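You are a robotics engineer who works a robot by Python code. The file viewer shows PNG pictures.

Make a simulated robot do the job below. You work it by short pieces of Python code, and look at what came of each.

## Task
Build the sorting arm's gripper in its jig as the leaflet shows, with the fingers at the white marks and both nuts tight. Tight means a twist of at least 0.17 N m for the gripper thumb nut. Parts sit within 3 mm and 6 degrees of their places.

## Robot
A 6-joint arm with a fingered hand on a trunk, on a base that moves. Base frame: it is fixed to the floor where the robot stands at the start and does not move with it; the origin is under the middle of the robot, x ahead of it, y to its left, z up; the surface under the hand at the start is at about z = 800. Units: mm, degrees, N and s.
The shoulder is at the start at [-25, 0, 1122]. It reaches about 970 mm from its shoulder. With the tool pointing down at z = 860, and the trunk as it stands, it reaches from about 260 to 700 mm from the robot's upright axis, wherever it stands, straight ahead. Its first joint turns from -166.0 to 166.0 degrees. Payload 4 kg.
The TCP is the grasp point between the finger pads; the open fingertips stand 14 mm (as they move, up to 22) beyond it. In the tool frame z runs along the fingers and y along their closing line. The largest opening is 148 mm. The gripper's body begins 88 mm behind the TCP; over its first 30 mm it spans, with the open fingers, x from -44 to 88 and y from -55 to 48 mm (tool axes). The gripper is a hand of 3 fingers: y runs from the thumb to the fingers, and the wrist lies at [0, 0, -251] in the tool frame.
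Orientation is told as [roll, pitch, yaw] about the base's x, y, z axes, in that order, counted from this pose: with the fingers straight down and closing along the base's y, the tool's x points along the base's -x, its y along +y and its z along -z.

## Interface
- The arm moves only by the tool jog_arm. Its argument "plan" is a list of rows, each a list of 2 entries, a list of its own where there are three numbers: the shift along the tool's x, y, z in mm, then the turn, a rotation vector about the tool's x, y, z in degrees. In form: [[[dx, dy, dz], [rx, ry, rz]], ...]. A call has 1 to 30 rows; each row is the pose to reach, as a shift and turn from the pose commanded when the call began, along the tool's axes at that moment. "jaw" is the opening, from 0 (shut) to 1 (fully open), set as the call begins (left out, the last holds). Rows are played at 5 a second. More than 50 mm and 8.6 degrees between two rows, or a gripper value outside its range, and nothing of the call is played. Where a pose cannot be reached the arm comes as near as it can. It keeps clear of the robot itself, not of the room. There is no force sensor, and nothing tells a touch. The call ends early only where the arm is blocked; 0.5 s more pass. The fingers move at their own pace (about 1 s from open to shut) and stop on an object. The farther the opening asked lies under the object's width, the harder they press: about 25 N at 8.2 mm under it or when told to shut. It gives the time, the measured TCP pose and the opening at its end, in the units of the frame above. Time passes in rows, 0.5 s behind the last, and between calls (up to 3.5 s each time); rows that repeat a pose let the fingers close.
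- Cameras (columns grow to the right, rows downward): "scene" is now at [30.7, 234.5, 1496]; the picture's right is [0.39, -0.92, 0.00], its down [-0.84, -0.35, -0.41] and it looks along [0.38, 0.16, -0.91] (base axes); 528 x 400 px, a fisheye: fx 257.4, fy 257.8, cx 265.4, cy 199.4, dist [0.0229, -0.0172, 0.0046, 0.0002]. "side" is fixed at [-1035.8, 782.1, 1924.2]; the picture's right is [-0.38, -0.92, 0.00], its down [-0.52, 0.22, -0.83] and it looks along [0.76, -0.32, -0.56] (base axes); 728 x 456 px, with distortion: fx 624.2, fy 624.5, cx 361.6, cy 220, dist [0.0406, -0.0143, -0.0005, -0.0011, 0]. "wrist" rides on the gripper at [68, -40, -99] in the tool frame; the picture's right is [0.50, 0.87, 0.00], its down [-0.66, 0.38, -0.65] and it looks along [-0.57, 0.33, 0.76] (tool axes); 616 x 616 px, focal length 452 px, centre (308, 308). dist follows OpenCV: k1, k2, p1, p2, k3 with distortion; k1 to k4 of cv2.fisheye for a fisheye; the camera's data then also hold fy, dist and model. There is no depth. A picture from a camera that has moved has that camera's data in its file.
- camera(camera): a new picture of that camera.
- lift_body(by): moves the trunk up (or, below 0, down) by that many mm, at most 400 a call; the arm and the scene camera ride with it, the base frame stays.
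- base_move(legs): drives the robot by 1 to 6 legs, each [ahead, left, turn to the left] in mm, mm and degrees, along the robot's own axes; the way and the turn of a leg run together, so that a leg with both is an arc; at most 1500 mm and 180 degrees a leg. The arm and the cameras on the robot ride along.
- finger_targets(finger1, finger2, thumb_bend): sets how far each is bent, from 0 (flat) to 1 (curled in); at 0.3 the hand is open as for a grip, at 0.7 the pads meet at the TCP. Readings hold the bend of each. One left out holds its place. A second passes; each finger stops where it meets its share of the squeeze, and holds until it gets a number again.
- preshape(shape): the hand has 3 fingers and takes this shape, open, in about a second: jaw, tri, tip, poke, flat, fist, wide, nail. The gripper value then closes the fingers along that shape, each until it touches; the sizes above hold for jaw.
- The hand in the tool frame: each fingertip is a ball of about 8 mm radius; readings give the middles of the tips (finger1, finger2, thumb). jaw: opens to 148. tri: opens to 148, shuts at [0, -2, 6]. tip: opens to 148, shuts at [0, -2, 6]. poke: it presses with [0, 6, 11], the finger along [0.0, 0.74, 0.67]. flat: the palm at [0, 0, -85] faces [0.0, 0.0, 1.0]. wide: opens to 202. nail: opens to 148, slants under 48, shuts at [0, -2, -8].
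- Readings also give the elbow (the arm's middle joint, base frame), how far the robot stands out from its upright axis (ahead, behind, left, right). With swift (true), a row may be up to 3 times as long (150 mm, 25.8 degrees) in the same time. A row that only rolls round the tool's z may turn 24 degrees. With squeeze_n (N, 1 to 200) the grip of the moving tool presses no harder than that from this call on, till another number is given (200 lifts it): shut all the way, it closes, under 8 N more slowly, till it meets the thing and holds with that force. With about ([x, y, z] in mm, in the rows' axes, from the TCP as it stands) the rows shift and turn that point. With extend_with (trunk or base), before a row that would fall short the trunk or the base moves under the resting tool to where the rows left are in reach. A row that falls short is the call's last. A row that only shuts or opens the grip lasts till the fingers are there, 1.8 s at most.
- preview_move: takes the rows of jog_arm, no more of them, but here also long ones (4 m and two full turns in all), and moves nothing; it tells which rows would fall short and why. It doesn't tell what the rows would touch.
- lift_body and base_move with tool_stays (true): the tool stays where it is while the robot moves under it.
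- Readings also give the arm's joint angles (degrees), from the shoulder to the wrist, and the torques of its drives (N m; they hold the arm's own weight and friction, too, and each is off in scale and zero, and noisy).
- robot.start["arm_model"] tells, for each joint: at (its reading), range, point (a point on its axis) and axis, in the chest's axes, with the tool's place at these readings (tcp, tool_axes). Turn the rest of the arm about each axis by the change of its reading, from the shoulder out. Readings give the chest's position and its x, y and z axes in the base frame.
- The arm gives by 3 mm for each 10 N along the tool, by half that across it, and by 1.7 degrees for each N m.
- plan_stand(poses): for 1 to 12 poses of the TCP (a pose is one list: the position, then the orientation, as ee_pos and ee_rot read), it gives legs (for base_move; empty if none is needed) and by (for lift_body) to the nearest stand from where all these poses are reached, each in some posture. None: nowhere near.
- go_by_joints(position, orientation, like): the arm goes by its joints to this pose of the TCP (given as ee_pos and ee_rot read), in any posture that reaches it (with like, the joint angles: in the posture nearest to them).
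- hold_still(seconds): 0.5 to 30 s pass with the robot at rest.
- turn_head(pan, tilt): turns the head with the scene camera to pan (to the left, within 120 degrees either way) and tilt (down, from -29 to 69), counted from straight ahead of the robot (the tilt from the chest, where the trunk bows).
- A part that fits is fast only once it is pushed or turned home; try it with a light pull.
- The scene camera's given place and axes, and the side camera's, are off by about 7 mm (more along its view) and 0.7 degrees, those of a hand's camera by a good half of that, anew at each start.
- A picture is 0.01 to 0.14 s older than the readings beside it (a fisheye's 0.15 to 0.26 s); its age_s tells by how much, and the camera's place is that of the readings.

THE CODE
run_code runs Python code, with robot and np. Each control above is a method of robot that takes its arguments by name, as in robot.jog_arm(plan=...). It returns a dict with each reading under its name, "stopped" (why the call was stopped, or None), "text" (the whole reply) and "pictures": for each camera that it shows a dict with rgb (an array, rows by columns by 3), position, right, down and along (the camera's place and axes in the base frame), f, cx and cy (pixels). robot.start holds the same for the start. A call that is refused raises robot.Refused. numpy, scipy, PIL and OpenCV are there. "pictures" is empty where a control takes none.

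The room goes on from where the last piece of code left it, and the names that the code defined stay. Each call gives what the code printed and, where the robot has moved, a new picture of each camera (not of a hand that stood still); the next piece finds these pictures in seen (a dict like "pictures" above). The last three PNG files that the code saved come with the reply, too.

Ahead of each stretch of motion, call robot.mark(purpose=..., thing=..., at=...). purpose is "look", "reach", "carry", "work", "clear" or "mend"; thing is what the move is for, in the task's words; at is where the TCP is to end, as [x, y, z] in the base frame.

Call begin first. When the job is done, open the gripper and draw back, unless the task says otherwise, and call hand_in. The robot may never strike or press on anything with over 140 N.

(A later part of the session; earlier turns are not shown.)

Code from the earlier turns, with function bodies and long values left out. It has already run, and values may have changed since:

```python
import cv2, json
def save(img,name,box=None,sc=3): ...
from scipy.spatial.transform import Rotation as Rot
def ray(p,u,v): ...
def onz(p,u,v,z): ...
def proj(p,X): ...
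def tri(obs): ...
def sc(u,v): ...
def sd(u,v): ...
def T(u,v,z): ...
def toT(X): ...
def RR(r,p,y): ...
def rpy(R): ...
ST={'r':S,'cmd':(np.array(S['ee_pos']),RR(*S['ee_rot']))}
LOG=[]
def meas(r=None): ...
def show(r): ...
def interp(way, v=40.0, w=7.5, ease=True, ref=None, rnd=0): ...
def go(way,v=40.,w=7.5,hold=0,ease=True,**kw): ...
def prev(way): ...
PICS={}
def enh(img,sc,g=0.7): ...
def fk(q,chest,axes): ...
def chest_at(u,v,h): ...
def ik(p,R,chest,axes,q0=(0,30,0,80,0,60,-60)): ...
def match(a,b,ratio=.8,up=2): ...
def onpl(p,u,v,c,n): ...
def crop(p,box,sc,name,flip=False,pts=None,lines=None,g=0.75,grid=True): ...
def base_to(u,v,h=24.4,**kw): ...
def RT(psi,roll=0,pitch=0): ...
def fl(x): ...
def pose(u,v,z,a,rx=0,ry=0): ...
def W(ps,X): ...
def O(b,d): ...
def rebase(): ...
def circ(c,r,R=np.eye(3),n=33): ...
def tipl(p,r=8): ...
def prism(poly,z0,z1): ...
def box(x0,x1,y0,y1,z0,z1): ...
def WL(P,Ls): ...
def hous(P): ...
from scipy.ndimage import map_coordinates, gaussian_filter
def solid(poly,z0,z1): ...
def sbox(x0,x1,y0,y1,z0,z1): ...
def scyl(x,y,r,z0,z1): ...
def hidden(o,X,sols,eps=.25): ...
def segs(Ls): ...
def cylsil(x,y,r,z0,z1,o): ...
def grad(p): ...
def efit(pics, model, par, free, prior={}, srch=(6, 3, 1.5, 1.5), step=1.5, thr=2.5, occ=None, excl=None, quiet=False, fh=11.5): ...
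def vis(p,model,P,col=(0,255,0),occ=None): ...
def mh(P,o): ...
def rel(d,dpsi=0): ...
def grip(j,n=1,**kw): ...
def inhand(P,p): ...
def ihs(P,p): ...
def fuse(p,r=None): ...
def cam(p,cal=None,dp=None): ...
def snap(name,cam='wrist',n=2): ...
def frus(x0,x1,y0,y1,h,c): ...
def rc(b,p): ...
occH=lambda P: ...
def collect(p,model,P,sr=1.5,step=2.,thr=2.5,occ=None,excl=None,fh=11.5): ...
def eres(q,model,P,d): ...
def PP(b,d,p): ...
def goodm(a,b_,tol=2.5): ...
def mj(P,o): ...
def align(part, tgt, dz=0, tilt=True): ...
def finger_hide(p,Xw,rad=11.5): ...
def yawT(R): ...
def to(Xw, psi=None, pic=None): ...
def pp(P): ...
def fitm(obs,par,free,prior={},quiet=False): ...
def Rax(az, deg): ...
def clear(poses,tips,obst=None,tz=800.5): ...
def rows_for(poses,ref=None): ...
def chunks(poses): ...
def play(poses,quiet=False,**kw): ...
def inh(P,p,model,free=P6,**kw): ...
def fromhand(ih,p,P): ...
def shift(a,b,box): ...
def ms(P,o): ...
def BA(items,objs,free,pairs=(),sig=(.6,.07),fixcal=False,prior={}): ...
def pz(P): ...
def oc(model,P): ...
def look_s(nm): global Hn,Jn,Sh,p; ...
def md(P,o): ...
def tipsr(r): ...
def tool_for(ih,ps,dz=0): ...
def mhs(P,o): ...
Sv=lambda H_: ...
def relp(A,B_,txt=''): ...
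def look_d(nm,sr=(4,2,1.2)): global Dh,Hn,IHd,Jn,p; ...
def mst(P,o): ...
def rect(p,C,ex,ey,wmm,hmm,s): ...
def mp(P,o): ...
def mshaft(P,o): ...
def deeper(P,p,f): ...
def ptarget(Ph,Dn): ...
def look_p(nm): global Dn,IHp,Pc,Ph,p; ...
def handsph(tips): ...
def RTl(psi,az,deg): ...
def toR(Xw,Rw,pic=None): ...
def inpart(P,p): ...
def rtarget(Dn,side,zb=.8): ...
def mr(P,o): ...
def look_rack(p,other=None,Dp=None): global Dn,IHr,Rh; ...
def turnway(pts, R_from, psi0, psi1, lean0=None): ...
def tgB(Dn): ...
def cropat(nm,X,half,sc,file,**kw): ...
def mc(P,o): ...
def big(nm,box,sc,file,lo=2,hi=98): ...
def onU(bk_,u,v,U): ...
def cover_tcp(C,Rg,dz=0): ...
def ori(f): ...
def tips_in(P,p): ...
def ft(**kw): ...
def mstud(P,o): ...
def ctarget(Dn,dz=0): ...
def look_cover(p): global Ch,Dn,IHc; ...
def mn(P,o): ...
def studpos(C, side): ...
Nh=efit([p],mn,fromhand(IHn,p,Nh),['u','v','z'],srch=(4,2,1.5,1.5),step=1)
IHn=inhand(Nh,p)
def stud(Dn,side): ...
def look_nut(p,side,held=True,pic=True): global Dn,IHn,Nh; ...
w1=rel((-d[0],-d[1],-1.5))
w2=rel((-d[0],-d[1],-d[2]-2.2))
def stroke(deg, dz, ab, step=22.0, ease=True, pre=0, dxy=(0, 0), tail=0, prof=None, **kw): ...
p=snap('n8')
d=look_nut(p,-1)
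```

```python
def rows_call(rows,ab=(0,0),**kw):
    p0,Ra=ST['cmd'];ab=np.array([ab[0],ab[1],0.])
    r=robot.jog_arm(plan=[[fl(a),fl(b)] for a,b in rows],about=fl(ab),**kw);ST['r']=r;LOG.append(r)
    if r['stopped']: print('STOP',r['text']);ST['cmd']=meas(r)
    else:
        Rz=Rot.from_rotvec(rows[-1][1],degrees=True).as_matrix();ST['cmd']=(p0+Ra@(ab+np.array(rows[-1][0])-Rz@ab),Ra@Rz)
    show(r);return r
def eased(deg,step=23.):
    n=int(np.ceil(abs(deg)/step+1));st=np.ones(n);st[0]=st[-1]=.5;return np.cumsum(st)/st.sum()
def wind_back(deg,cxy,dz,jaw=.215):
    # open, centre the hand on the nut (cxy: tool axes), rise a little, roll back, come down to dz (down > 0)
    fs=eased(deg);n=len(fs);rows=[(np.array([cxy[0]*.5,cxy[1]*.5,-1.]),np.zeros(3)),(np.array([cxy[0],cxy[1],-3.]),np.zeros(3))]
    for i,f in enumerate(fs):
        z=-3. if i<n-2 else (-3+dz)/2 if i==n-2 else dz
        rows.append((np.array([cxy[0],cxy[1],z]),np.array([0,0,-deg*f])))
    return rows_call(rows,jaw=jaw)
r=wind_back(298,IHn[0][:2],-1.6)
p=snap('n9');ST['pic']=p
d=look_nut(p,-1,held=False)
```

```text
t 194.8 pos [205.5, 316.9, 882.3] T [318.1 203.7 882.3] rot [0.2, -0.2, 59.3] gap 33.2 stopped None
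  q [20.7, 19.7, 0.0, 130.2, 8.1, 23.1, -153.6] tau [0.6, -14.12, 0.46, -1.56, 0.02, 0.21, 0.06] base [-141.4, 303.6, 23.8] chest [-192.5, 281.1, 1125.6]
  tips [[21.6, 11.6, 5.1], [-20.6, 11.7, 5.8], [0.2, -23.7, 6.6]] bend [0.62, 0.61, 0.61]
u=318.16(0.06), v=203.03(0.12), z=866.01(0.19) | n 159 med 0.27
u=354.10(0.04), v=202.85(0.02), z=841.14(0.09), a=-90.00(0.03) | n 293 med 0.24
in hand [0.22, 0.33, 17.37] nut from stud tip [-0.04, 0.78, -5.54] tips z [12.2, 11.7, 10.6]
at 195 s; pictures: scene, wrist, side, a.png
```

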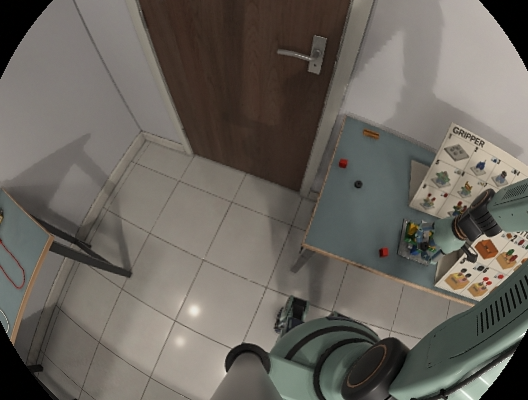

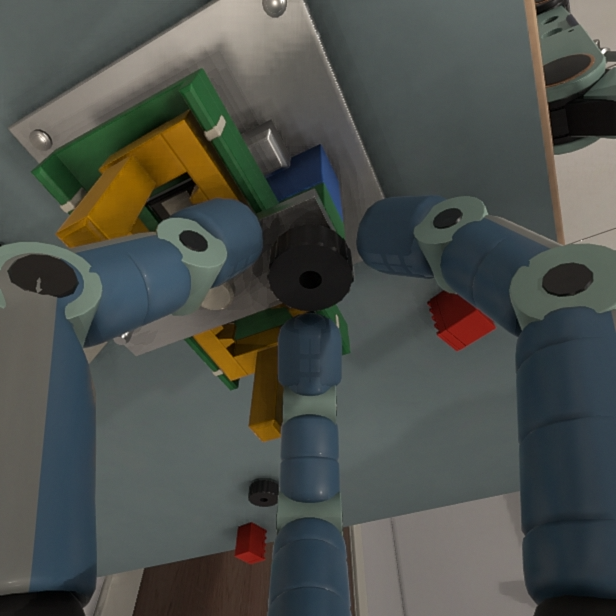

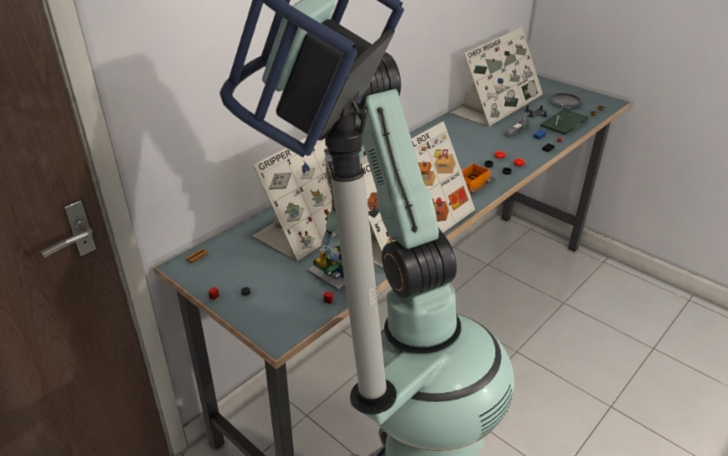

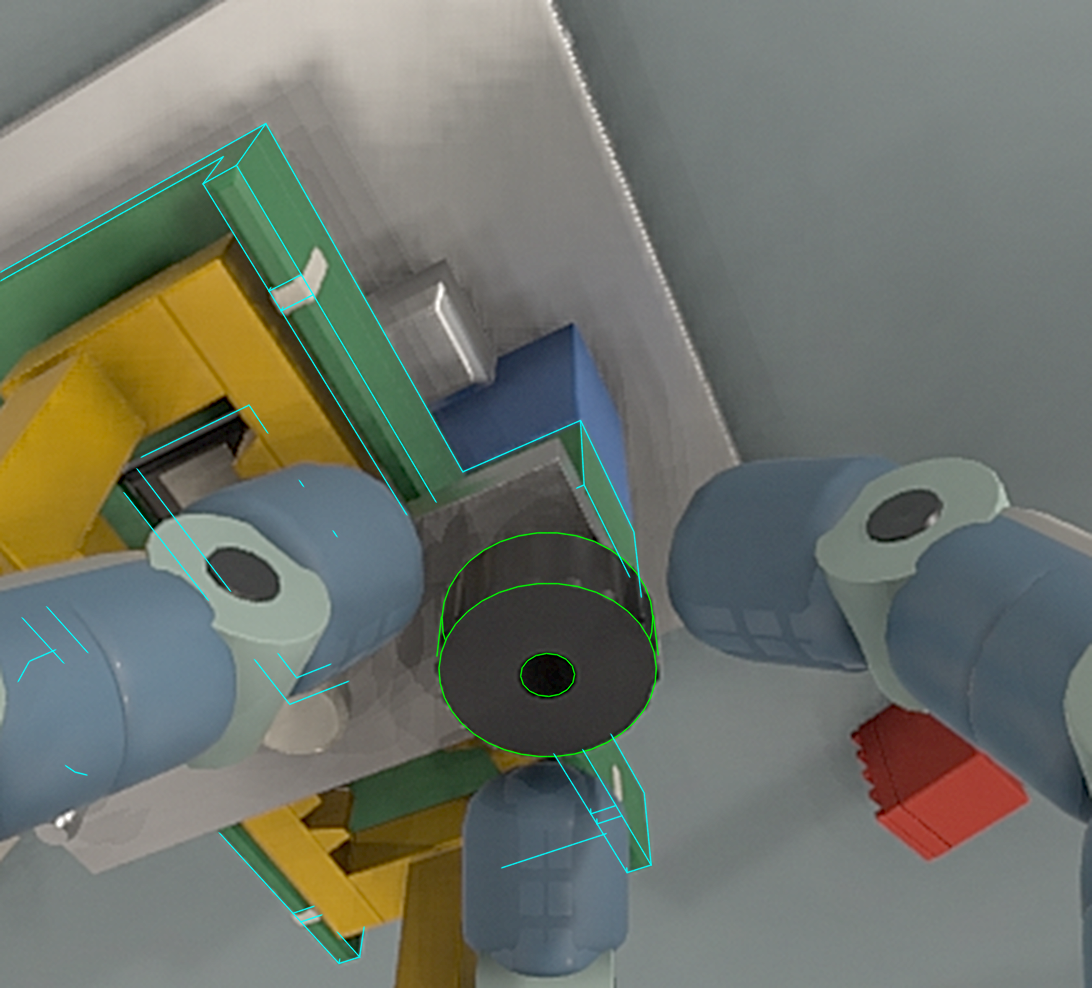

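```python
def screw(deg,ih,feed,zt=16.0,off=2.6,sq=12,step=23.,tail=0,close=3):
    # close on the nut (seen at ih in tool axes), then roll clockwise about its axis
    ab=np.array([0.1,off]);c=np.array([ih[0]-ab[0],ih[1]-ab[1]]);z0=ih[2]-zt
    rows=[(np.array([ih[0]*.7,ih[1]*.7,z0]),np.zeros(3))]+[(np.array([c[0],c[1],z0]),np.zeros(3))]*(close-1)
    for f in np.r_[eased(deg,step),np.ones(tail)]: rows.append((np.array([c[0],c[1],z0+feed*f]),np.array([0,0,deg*f])))
    return rows_call(rows,ab,jaw=0,squeeze_n=sq)
r=screw(280,IHn[0],0.8)
p=snap('n10');ST['pic']=p
IHn=(np.array([.1,2.6,16.]),IHn[1])
d=look_nut(p,-1)
```

```text
t 198.5 pos [207.0, 319.1, 881.7] T [320.3 205.1 881.7] rot [-0.4, -0.2, 139.3] gap 21.4 stopped None
  q [20.1, 20.0, 0.0, 130.1, 7.6, 22.5, 127.4] tau [1.08, -15.3, 0.38, -2.28, 0.03, 0.21, 0.05] base [-141.4, 303.6, 23.8] chest [-192.4, 281.2, 1125.6]
  tips [[15.7, 9.2, 5.4], [-15.3, 8.7, 4.8], [-0.5, -14.5, 4.7]] bend [0.65, 0.65, 0.65]
u=319.14(0.19), v=203.46(0.11), z=867.19(0.29) | n 81 med 0.27
u=354.78(0.03), v=203.40(0.03), z=842.08(0.11), a=-90.79(0.04) | n 211 med 0.35
in hand [0.5, 2.11, 14.36] nut from stud tip [0.26, 0.16, -5.29] tips z [8.9, 9.5, 9.8]
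at 199 s; pictures: scene, wrist, side, a.png
```

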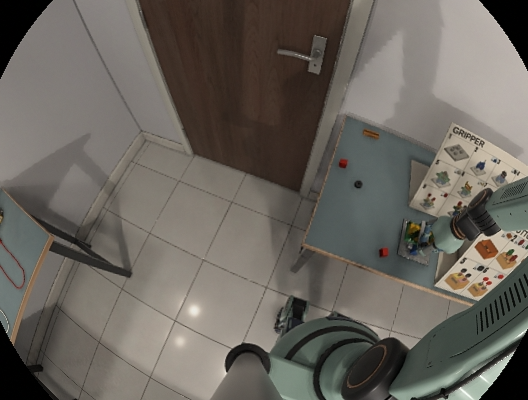

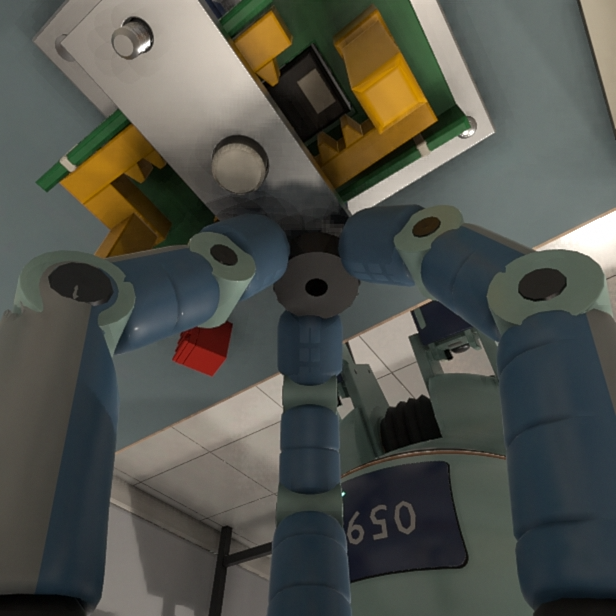

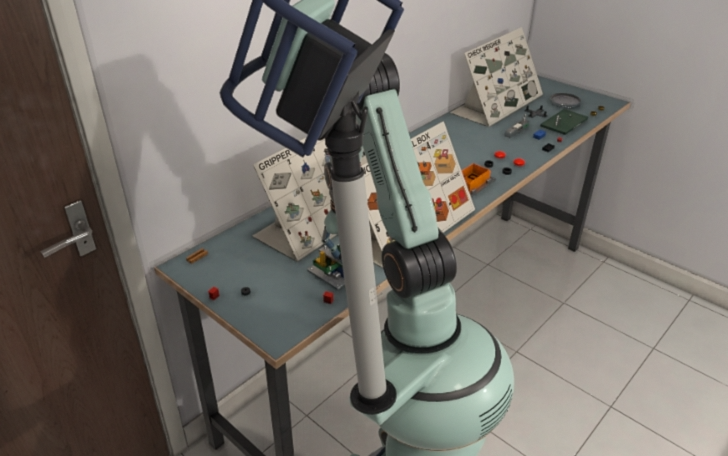

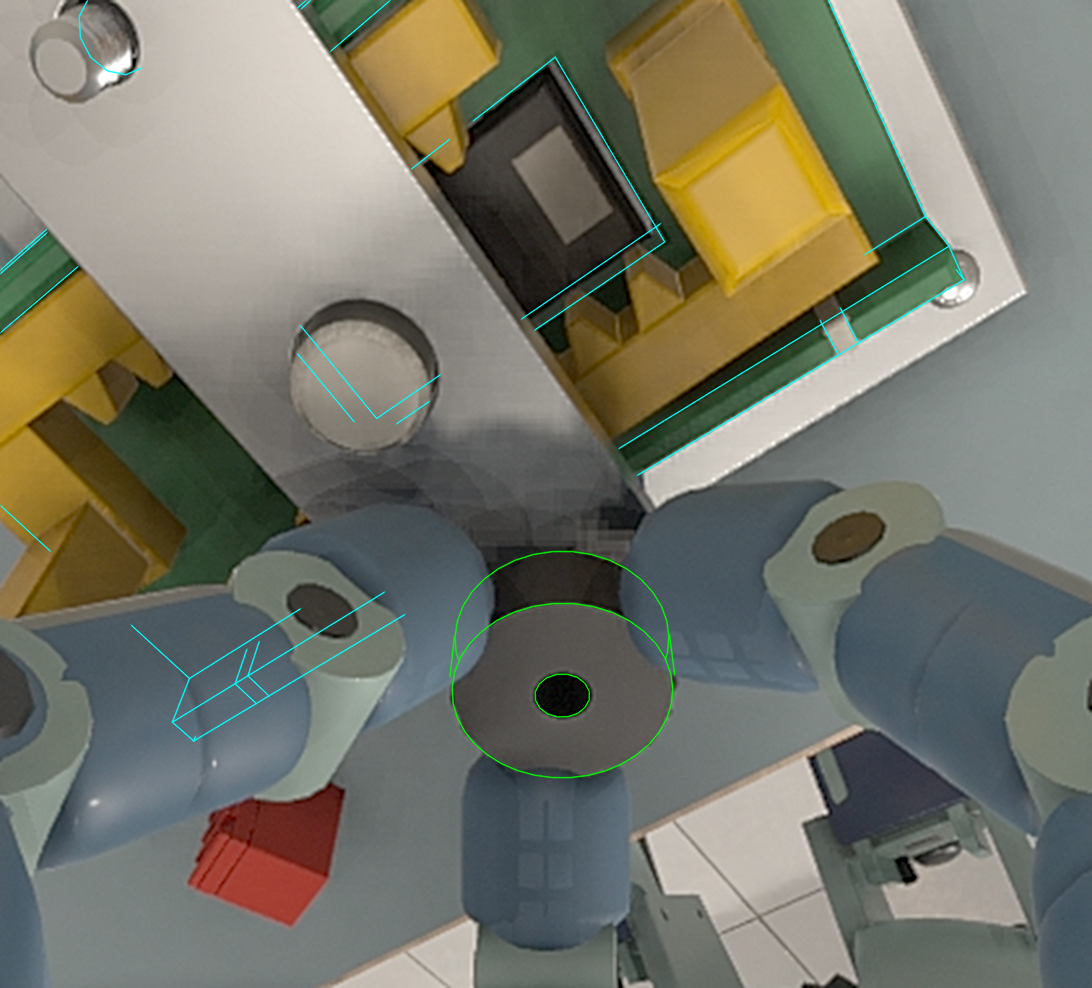

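```python
r=wind_back(280,IHn[0][:2],-0.3)
p=snap('n11');ST['pic']=p
d=look_nut(p,-1,held=False)
a=crop(cam(PICS['n9']),(240,170,390,330),6.5,'b.png',g=.5);a=crop(cam(p),(240,170,390,330),6.5,'c.png',g=.5)
```

```text
t 202.2 pos [206.9, 315.7, 881.8] T [318.8 202.  881.8] rot [0.0, -0.3, 59.5] gap 32.4 stopped None
  q [20.6, 20.0, 0.0, 130.2, 7.8, 22.7, -153.3] tau [-0.32, -14.63, 0.27, -1.49, 0.09, 0.11, 0.05] base [-141.4, 303.6, 23.8] chest [-192.3, 281.1, 1125.6]
  tips [[19.9, 12.1, 5.8], [-21.6, 12.4, 5.8], [-0.1, -24.0, 6.4]] bend [0.62, 0.61, 0.61]
u=317.71(0.07), v=202.72(0.13), z=866.02(0.21) | n 160 med 0.25
u=353.67(0.04), v=202.81(0.02), z=841.52(0.08), a=-90.04(0.03) | n 314 med 0.26
in hand [0.82, 0.86, 15.69] nut from stud tip [-0.06, 0.48, -5.9] tips z [9.8, 10.0, 9.3]
at 202 s; pictures: scene, wrist, side, a.png, b.png, c.png
```

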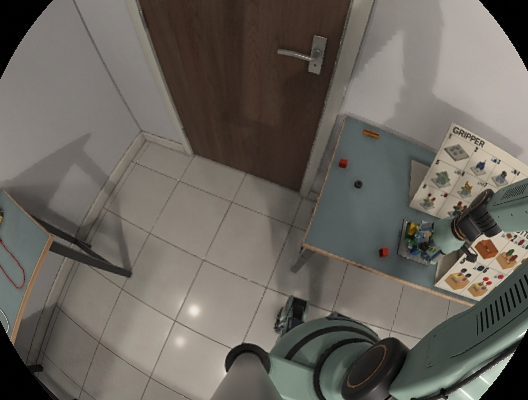

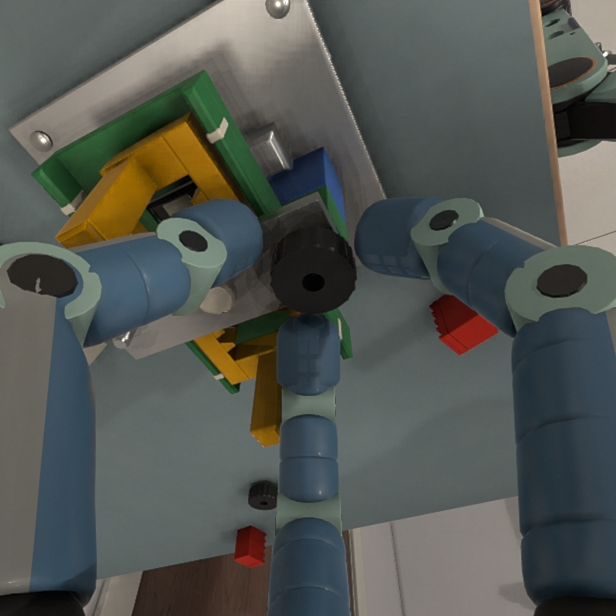

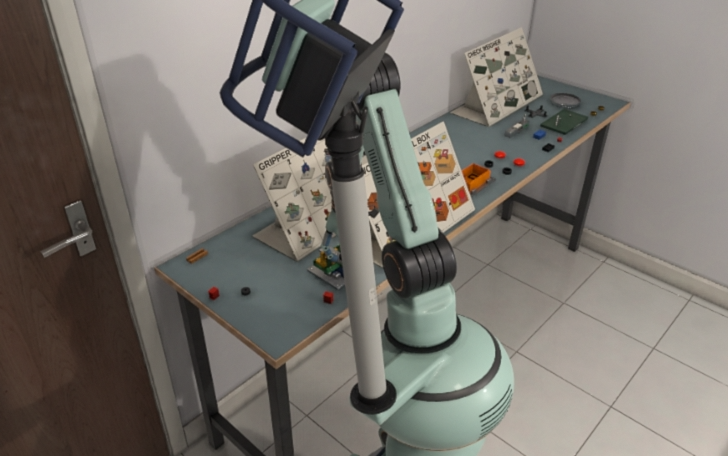

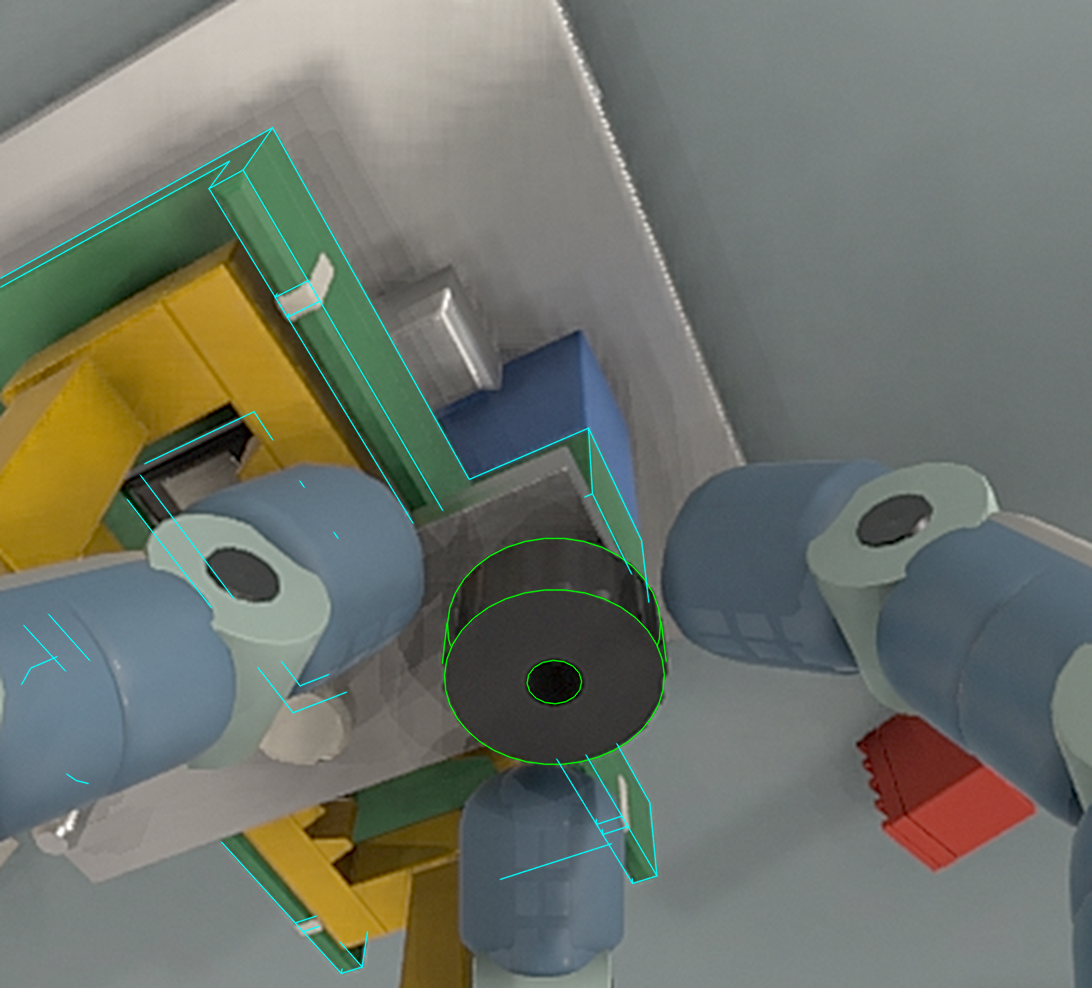

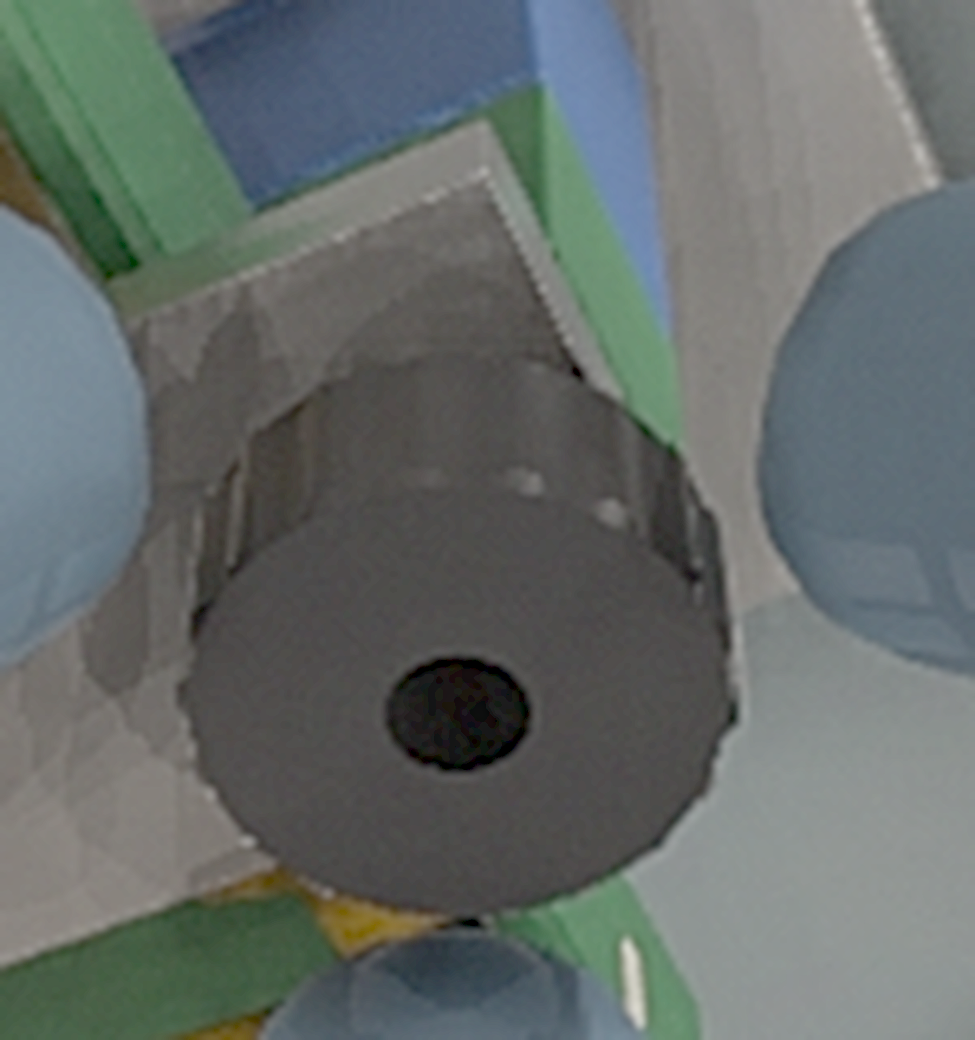

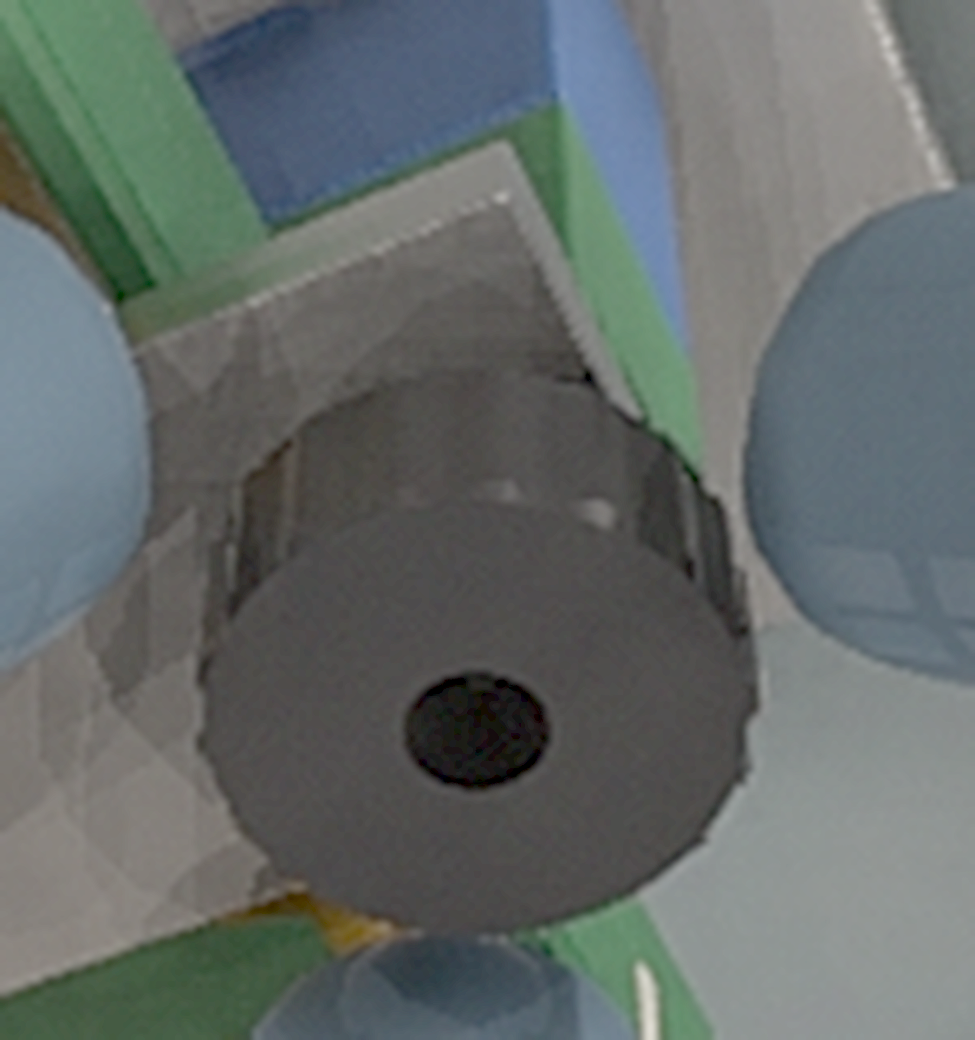

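```python
def nut_h(d,p,side,lat=(-.04,.65)):
    # nut's depth on the stud, with its axis held at a fixed offset (slides the fit along the camera's ray)
    ray_=toT(pp(Nh)[0]+[0,0,9]-cam(p)['position']);h=ray_[:2]/np.linalg.norm(ray_[:2]);k=np.linalg.norm(ray_[:2])/-ray_[2]
    return d[2]+((d[:2]-np.array(lat))@h)/k
print('depth',nut_h(d,p,-1))
CNT=[11]
def nxt(pre='n'):
    CNT[0]+=1;p=snap(pre+str(CNT[0]));ST['pic']=p;return p
def cycle(side,deg=280,lat=(-.04,.65),sq=12,zt=16.2):
    global IHn,p,d
    r=screw(deg,IHn[0],deg/360.,sq=sq,zt=zt);tq=r['joint torques'][6]
    p=nxt();IHn=(np.array([.3,2.4,15.2]),IHn[1]);d=look_nut(p,side,pic=False)
    if r['stopped'] or tq>.16: print('torque',tq);return False
    r=wind_back(deg,IHn[0][:2],-.6)
    p=nxt();d=look_nut(p,side,held=False,pic=False);print('depth %.2f'%nut_h(d,p,side,lat));return not r['stopped']
for i in range(2):
    if not cycle(-1): break
crop(cam(p),(240,170,390,330),6.5,'c.png',g=.5)
```

```text
depth -6.12398342040572
t 206.6 pos [207.4, 318.9, 880.9] T [320.6 204.7 880.9] rot [0.0, -0.1, 139.2] gap 22.6 stopped None
  q [20.1, 20.1, 0.0, 130.1, 7.2, 22.6, 127.9] tau [-0.04, -14.74, 0.22, -1.69, 0.09, 0.15, -0.02] base [-141.4, 303.6, 23.8] chest [-192.4, 281.0, 1125.7]
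  tips [[15.4, 8.6, 4.9], [-14.9, 7.4, 4.7], [0.2, -16.9, 4.2]] bend [0.65, 0.65, 0.64]
u=319.80(0.19), v=204.41(0.12), z=866.12(0.31) | n 86 med 0.31
u=353.51(0.05), v=204.15(0.05), z=839.39(0.19), a=-88.91(0.07) | n 128 med 0.67
in hand [0.05, 0.71, 14.61] nut from stud tip [2.17, 1.55, -3.66] tips z [9.7, 9.9, 10.4]
t 210.3 pos [206.3, 318.2, 881.7] T [319.3 204.6 881.7] rot [0.0, -0.1, 59.4] gap 32.2 stopped None
  q [20.1, 19.9, 0.0, 130.3, 7.2, 22.8, -152.2] tau [-0.3, -14.23, 0.36, -1.97, 0.02, 0.22, 0.07] base [-141.4, 303.6, 23.8] chest [-192.4, 281.1, 1125.6]
  tips [[20.3, 11.4, 6.4], [-19.7, 10.6, 5.8], [-0.1, -22.9, 5.4]] bend [0.62, 0.62, 0.61]
u=318.64(0.06), v=203.85(0.12), z=865.01(0.20) | n 156 med 0.25
u=354.65(0.04), v=203.56(0.02), z=841.37(0.09), a=-90.49(0.03) | n 269 med 0.22
in hand [1.04, -0.59, 16.82] nut from stud tip [-0.11, 0.58, -6.77] tips z [10.4, 11.1, 11.4]
depth -6.89
t 214.0 pos [207.8, 318.2, 878.6] T [320.7 203.9 878.6] rot [0.0, -0.1, 139.0] gap 20.9 stopped None
  q [20.1, 20.3, 0.0, 130.0, 7.4, 22.6, 128.1] tau [-0.64, -14.2, 0.33, -3.44, 0.17, -0.37, -0.04] base [-141.5, 303.6, 23.8] chest [-192.8, 281.0, 1125.6]
  tips [[15.9, 9.7, 5.6], [-15.4, 9.0, 5.0], [-0.3, -16.4, 4.8]] bend [0.64, 0.65, 0.65]
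u=319.93(0.16), v=202.64(0.12), z=865.37(0.26) | n 89 med 0.29
u=355.37(0.03), v=202.93(0.03), z=841.63(0.10), a=-90.51(0.03) | n 222 med 0.31
in hand [1.44, 1.35, 14.41] nut from stud tip [0.46, -0.02, -6.66] tips z [8.8, 9.4, 9.6]
t 217.6 pos [208.0, 316.9, 881.9] T [320.3 202.7 881.9] rot [0.1, 0.0, 59.4] gap 31.0 stopped None
  q [20.3, 20.2, 0.0, 129.8, 7.2, 22.9, -152.5] tau [-0.21, -14.34, 0.28, -1.79, 0.04, 0.1, 0.09] base [-141.4, 303.6, 23.8] chest [-192.4, 281.1, 1125.6]
  tips [[19.8, 12.0, 5.9], [-20.4, 10.3, 6.1], [0.7, -22.6, 4.9]] bend [0.61, 0.62, 0.61]
u=319.25(0.07), v=203.16(0.13), z=864.65(0.21) | n 154 med 0.25
u=355.33(0.04), v=203.44(0.02), z=841.71(0.08), a=-88.89(0.03) | n 290 med 0.25
in hand [1.41, 1.15, 16.65] nut from stud tip [-0.2, 1.01, -7.47] tips z [10.8, 10.6, 11.7]
depth -7.10
at 218 s; pictures: scene, wrist, side, c.png
```

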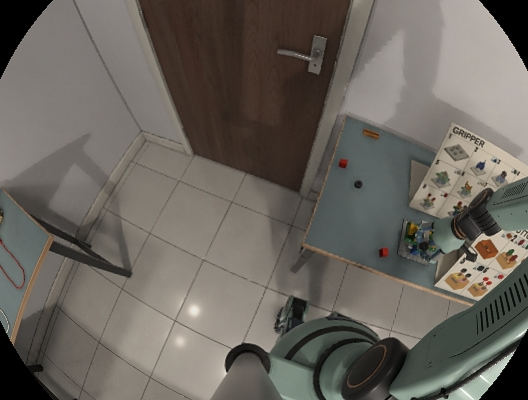

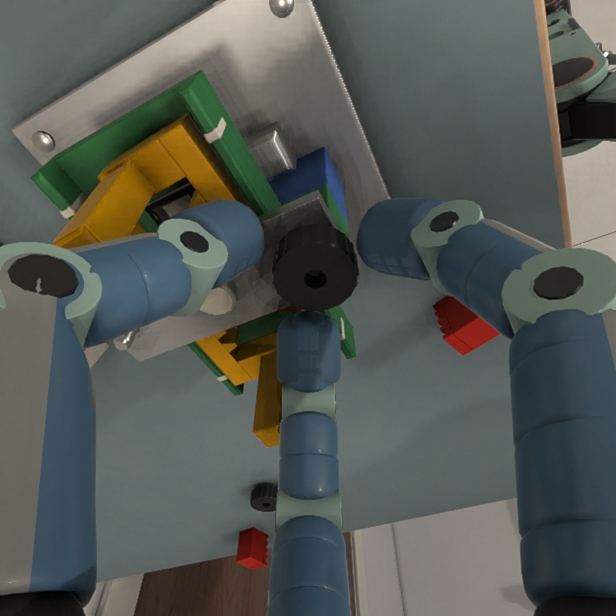

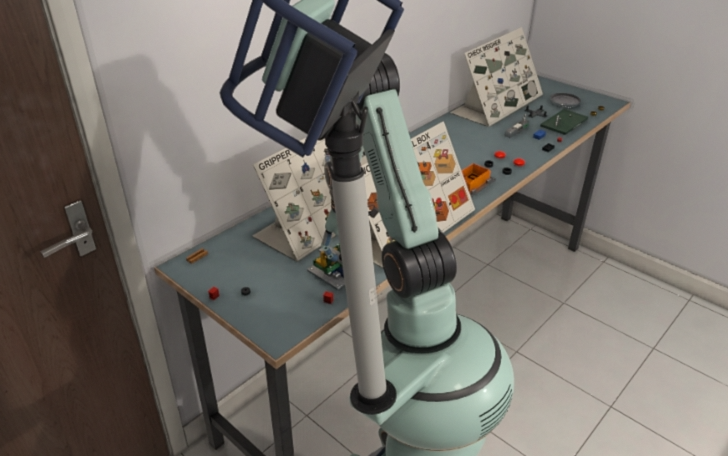

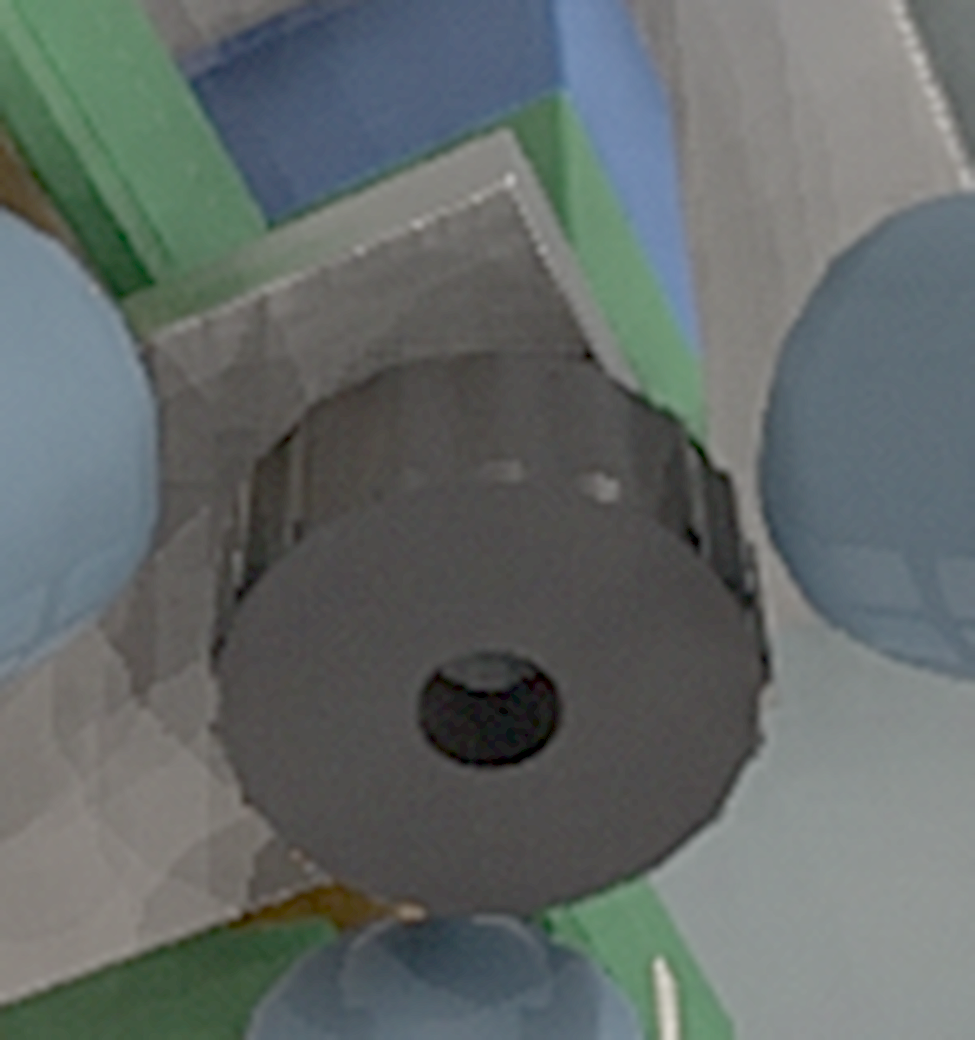

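```python
def tq7(n=8):
    v=[]
    for i in range(n):
        r=robot.camera(camera='wrist')
        if 'joint torques' not in r: return None
        v.append(r['joint torques'][6])
    return v
print('free',tq7())
def turn_more(deg,feed=None,off=2.0,step=20.,**kw):
    feed=deg/360. if feed is None else feed
    return rows_call([(np.array([0,0,feed*f]),np.array([0,0,deg*f])) for f in eased(deg,step)],(0.4,off),**kw)
r=screw(180,IHn[0],.4,zt=16.6,off=2.0)
print(tq7())
p=nxt();IHn=(np.array([.3,2.,15.6]),IHn[1]);d=look_nut(p,-1,pic=False)
crop(cam(p),(250,210,380,330),8,'c.png',g=.5)
```

```text
free None
t 220.5 pos [205.2, 318.1, 879.9] T [318.3 204.9 879.9] rot [-0.1, 0.2, -121.2] gap 19.0 stopped None
  q [20.3, 20.1, 0.0, 130.5, 7.8, 22.3, 27.5] tau [-0.02, -14.42, 0.23, -1.11, 0.05, 0.29, 0.0] base [-141.4, 303.6, 23.8] chest [-192.3, 281.2, 1125.7]
  tips [[15.3, 8.8, 6.2], [-15.5, 9.3, 6.2], [-0.2, -16.4, 5.7]] bend [0.65, 0.64, 0.65]
None
u=318.59(0.10), v=204.15(0.17), z=864.14(0.27) | n 85 med 0.19
u=354.62(0.03), v=204.03(0.03), z=841.72(0.10), a=-89.91(0.04) | n 172 med 0.22
in hand [-0.37, 0.84, 15.93] nut from stud tip [-0.13, 0.78, -7.98] tips z [9.8, 9.7, 10.3]
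at 220 s; pictures: scene, wrist, side, c.png
```

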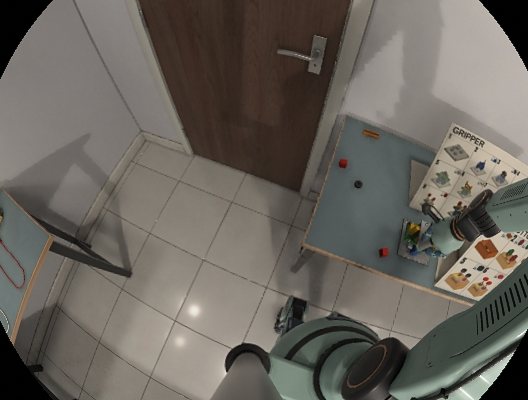

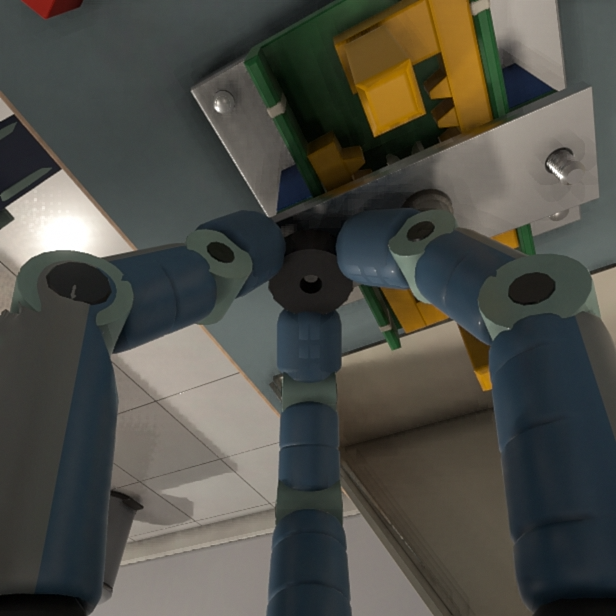

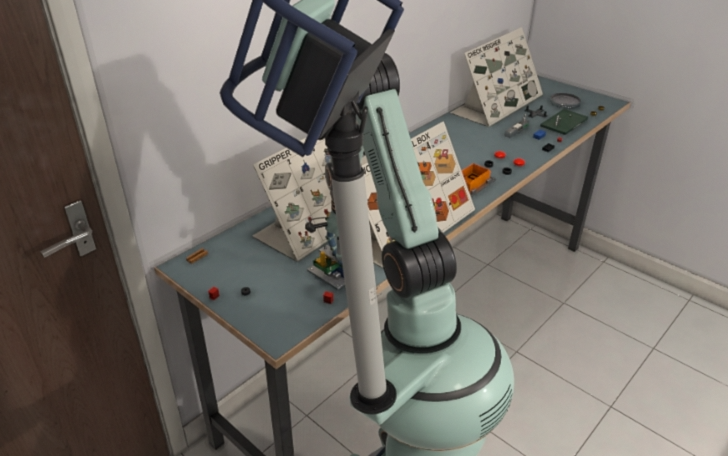

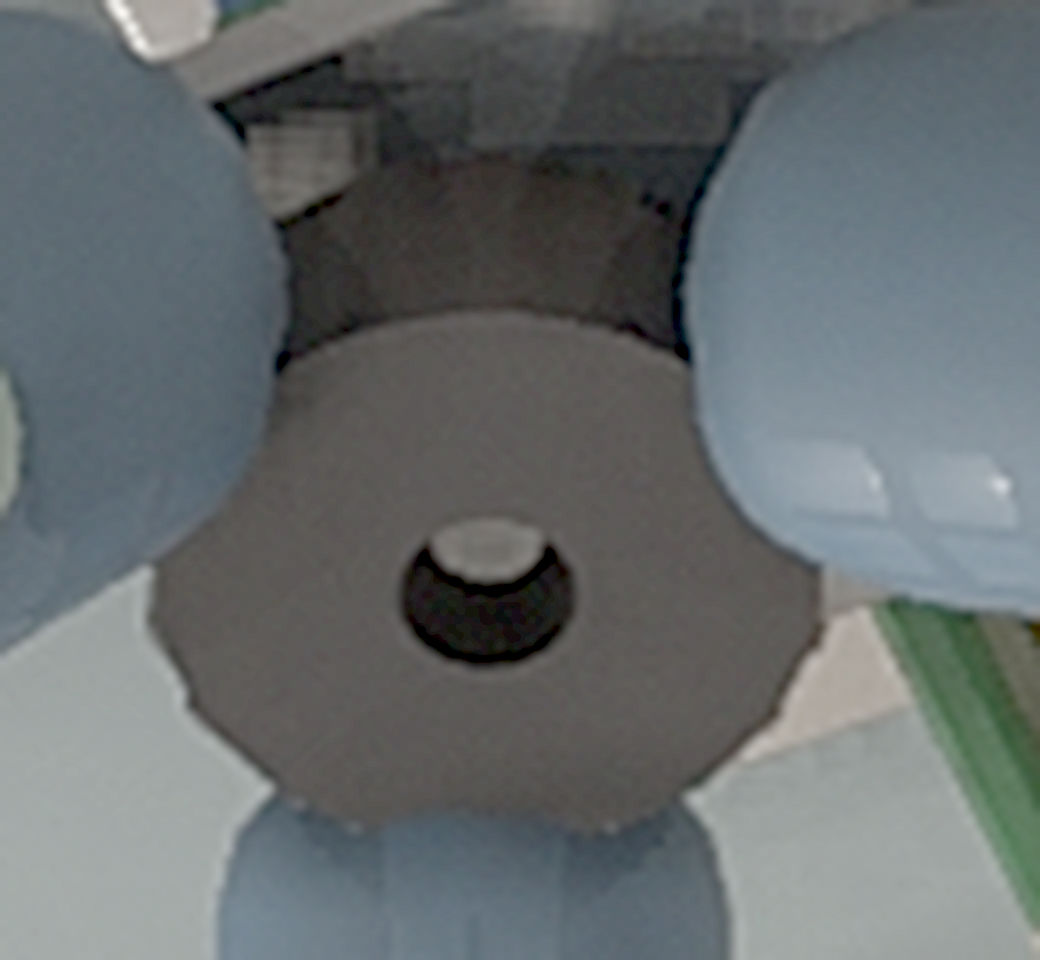

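```python
def turn_more(deg,ab,feed=None,step=20.,**kw):
    feed=deg/360. if feed is None else feed
    return rows_call([(np.array([0,0,feed*f]),np.array([0,0,deg*f])) for f in eased(deg,step)],ab[:2],**kw)
r=turn_more(100,IHn[0])
p=nxt();d=look_nut(p,-1,pic=False)
crop(cam(p),(250,210,380,330),8,'c.png',g=.5)
```

```text
t 222.0 pos [205.8, 315.4, 880.4] T [317.7 202.2 880.4] rot [-0.2, 0.1, 139.3] gap 18.9 stopped None
  q [20.4, 20.1, 0.0, 130.6, 7.5, 22.0, 127.2] tau [0.83, -14.22, 0.16, -0.91, -0.04, 0.5, 0.06] base [-141.4, 303.6, 23.8] chest [-192.3, 281.2, 1125.7]
  tips [[14.2, 9.3, 6.3], [-15.5, 9.3, 6.2], [-0.2, -16.4, 5.7]] bend [0.65, 0.65, 0.65]
u=317.48(0.16), v=203.12(0.11), z=864.11(0.27) | n 83 med 0.26
u=353.50(0.03), v=203.50(0.02), z=841.64(0.13), a=-89.23(0.04) | n 179 med 0.20
in hand [-0.29, 0.35, 15.83] nut from stud tip [-0.13, 0.69, -7.93] tips z [9.5, 9.6, 10.2]
at 222 s; pictures: scene, wrist, side, c.png
```

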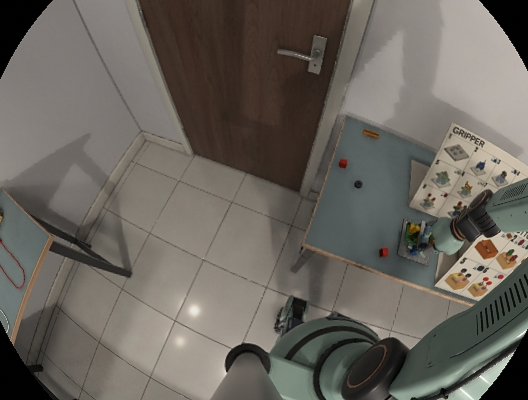

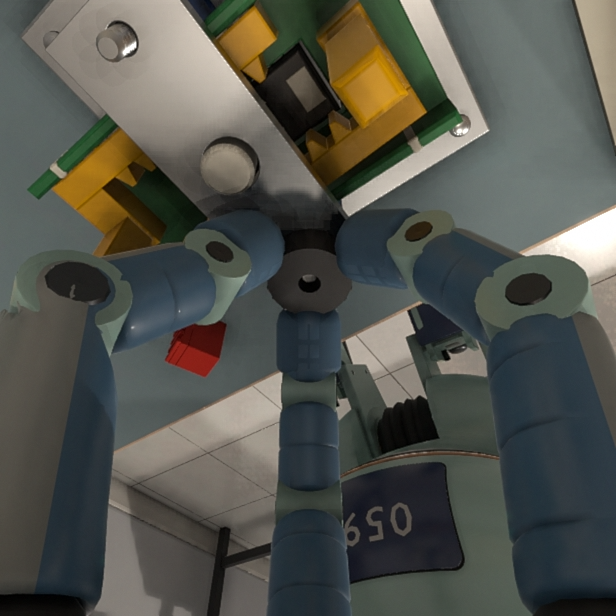

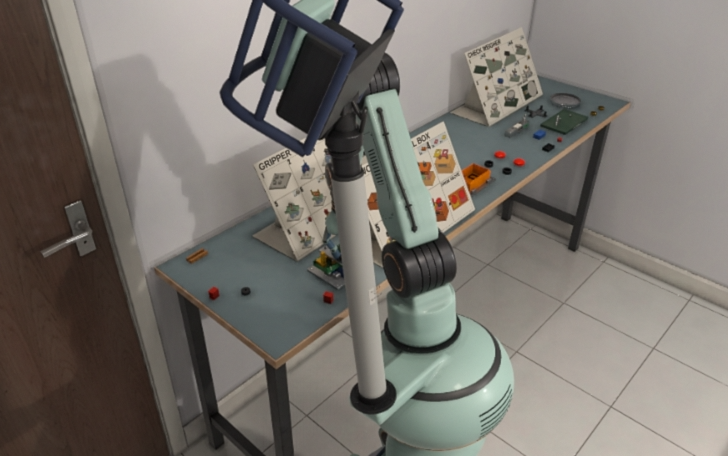

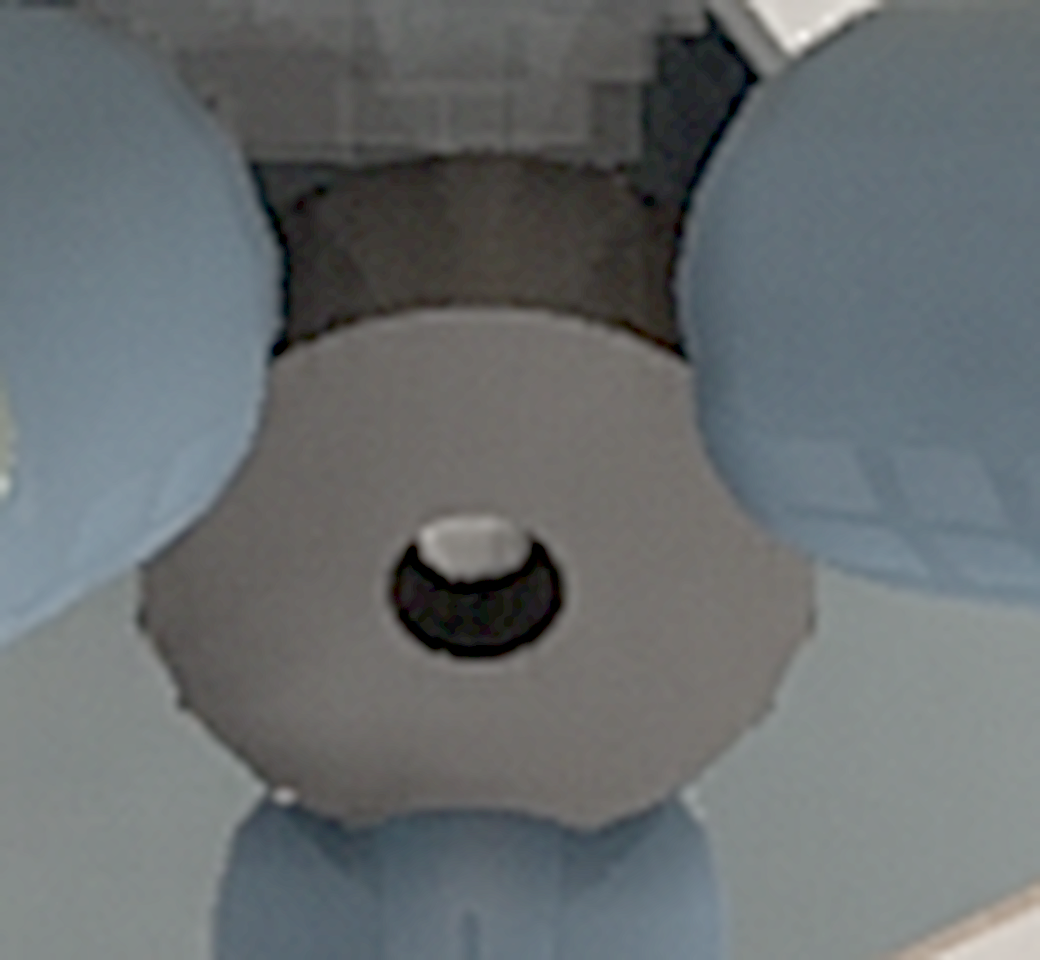

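```python
def bore(p,N):
    # depth of the stud's tip under the nut's top, from the far edges of the tip's flat and of the bore
    q=cam(p);c=W(pp(N),(0,0,N['h']))[0];h=c-q['position'];k=np.hypot(*h[:2])/-h[2];u=np.r_[h[:2]/np.hypot(*h[:2]),0];n_=np.array([-u[1],u[0],0])
    s=np.arange(-4.5,5,.02);G=cv2.cvtColor(p['rgb'],cv2.COLOR_RGB2GRAY).astype(np.float32)
    pr=np.mean([map_coordinates(G,proj(q,c+s[:,None]*u+t*n_)[:,::-1].T,order=3) for t in(-.4,0,.4)],0);g=np.gradient(pr,s)
    far=s[(s>2)&(s<4)][np.argmax(g[(s>2)&(s<4)])];m=(s>-2.4)&(s<far-.8);tip=s[m][np.argmin(g[m])]
    return round(float((far-tip-.9)/k),2),round(float(far),2),round(float(tip),2)
def ribs(p,N):
    # rib phase (0..20 deg) in the tool's frame and in the table's frame, from the far rim of the nut
    q=cam(p);G=p['rgb'].astype(np.float32).mean(2);psi=yawT(p['ee'][1]);ca=210+psi
    an=np.r_[np.arange(88,150,.5),np.arange(210,272,.5)]+ca;out=[]
    pr=[]
    for a in an:
        rs=np.arange(11.2,13.4,.05);X=W(pp(dict(N,a=0)),np.c_[rs*np.cos(np.radians(a)),rs*np.sin(np.radians(a)),np.full(len(rs),N['h']-.3)])
        v=map_coordinates(G,proj(q,X)[:,::-1].T,order=3);g=np.abs(np.gradient(v))**2;pr.append((g*rs).sum()/g.sum())
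    pr=np.array(pr);z=0
    for sl in(slice(0,124),slice(124,248)):
        y=pr[sl]-np.polyval(np.polyfit(an[sl],pr[sl],2),an[sl]);z+=(np.clip(y,-.4,.4)*np.exp(1j*np.radians(18*an[sl]))).sum()
    ph=np.degrees(np.angle(z))/18%20
    return 'ribs: table %.1f, hand %.1f (amp %.2f)'%(ph,(ph-psi)%20,abs(z)/124)
FIT={}
for nm in['n9','n10','n11','n12','n13','n14','n15','n16','n17']:
    q=PICS[nm];P0=dict(Nh,u=318.6,v=203.4,z=865.5)
    P0=efit([q],mn,P0,['u','v','z'],srch=(6,3,1.5,1.5),step=.7,fh=10.5,quiet=True);FIT[nm]=P0
    print(nm,round(yawT(q['ee'][1]),1),bore(q,P0),ribs(q,P0))
```

```text
n9 34.9 (4.51, 3.38, -0.96) ribs: table 12.2, hand 17.3 (amp 0.10)
n10 -245.1 (-0.1, 3.22, 2.4) ribs: table 0.2, hand 5.2 (amp 0.12)
n11 35.0 (6.16, 3.4, -2.24) ribs: table 1.0, hand 6.0 (amp 0.09)
n12 -245.2 (5.29, 3.12, -1.9) ribs: table 19.0, hand 4.2 (amp 0.10)
n13 35.0 (5.46, 3.4, -1.58) ribs: table 0.2, hand 5.3 (amp 0.07)
n14 -245.5 (4.7, 3.12, -1.4) ribs: table 3.1, hand 8.6 (amp 0.12)
n15 35.0 (4.67, 3.26, -1.16) ribs: table 5.1, hand 10.1 (amp 0.10)
n16 -145.5 (4.22, 3.34, -0.78) ribs: table 4.3, hand 9.8 (amp 0.10)
n17 -245.1 (3.98, 3.24, -0.7) ribs: table 5.0, hand 10.0 (amp 0.12)
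at 222 s; pictures: none, as the robot has not moved
```

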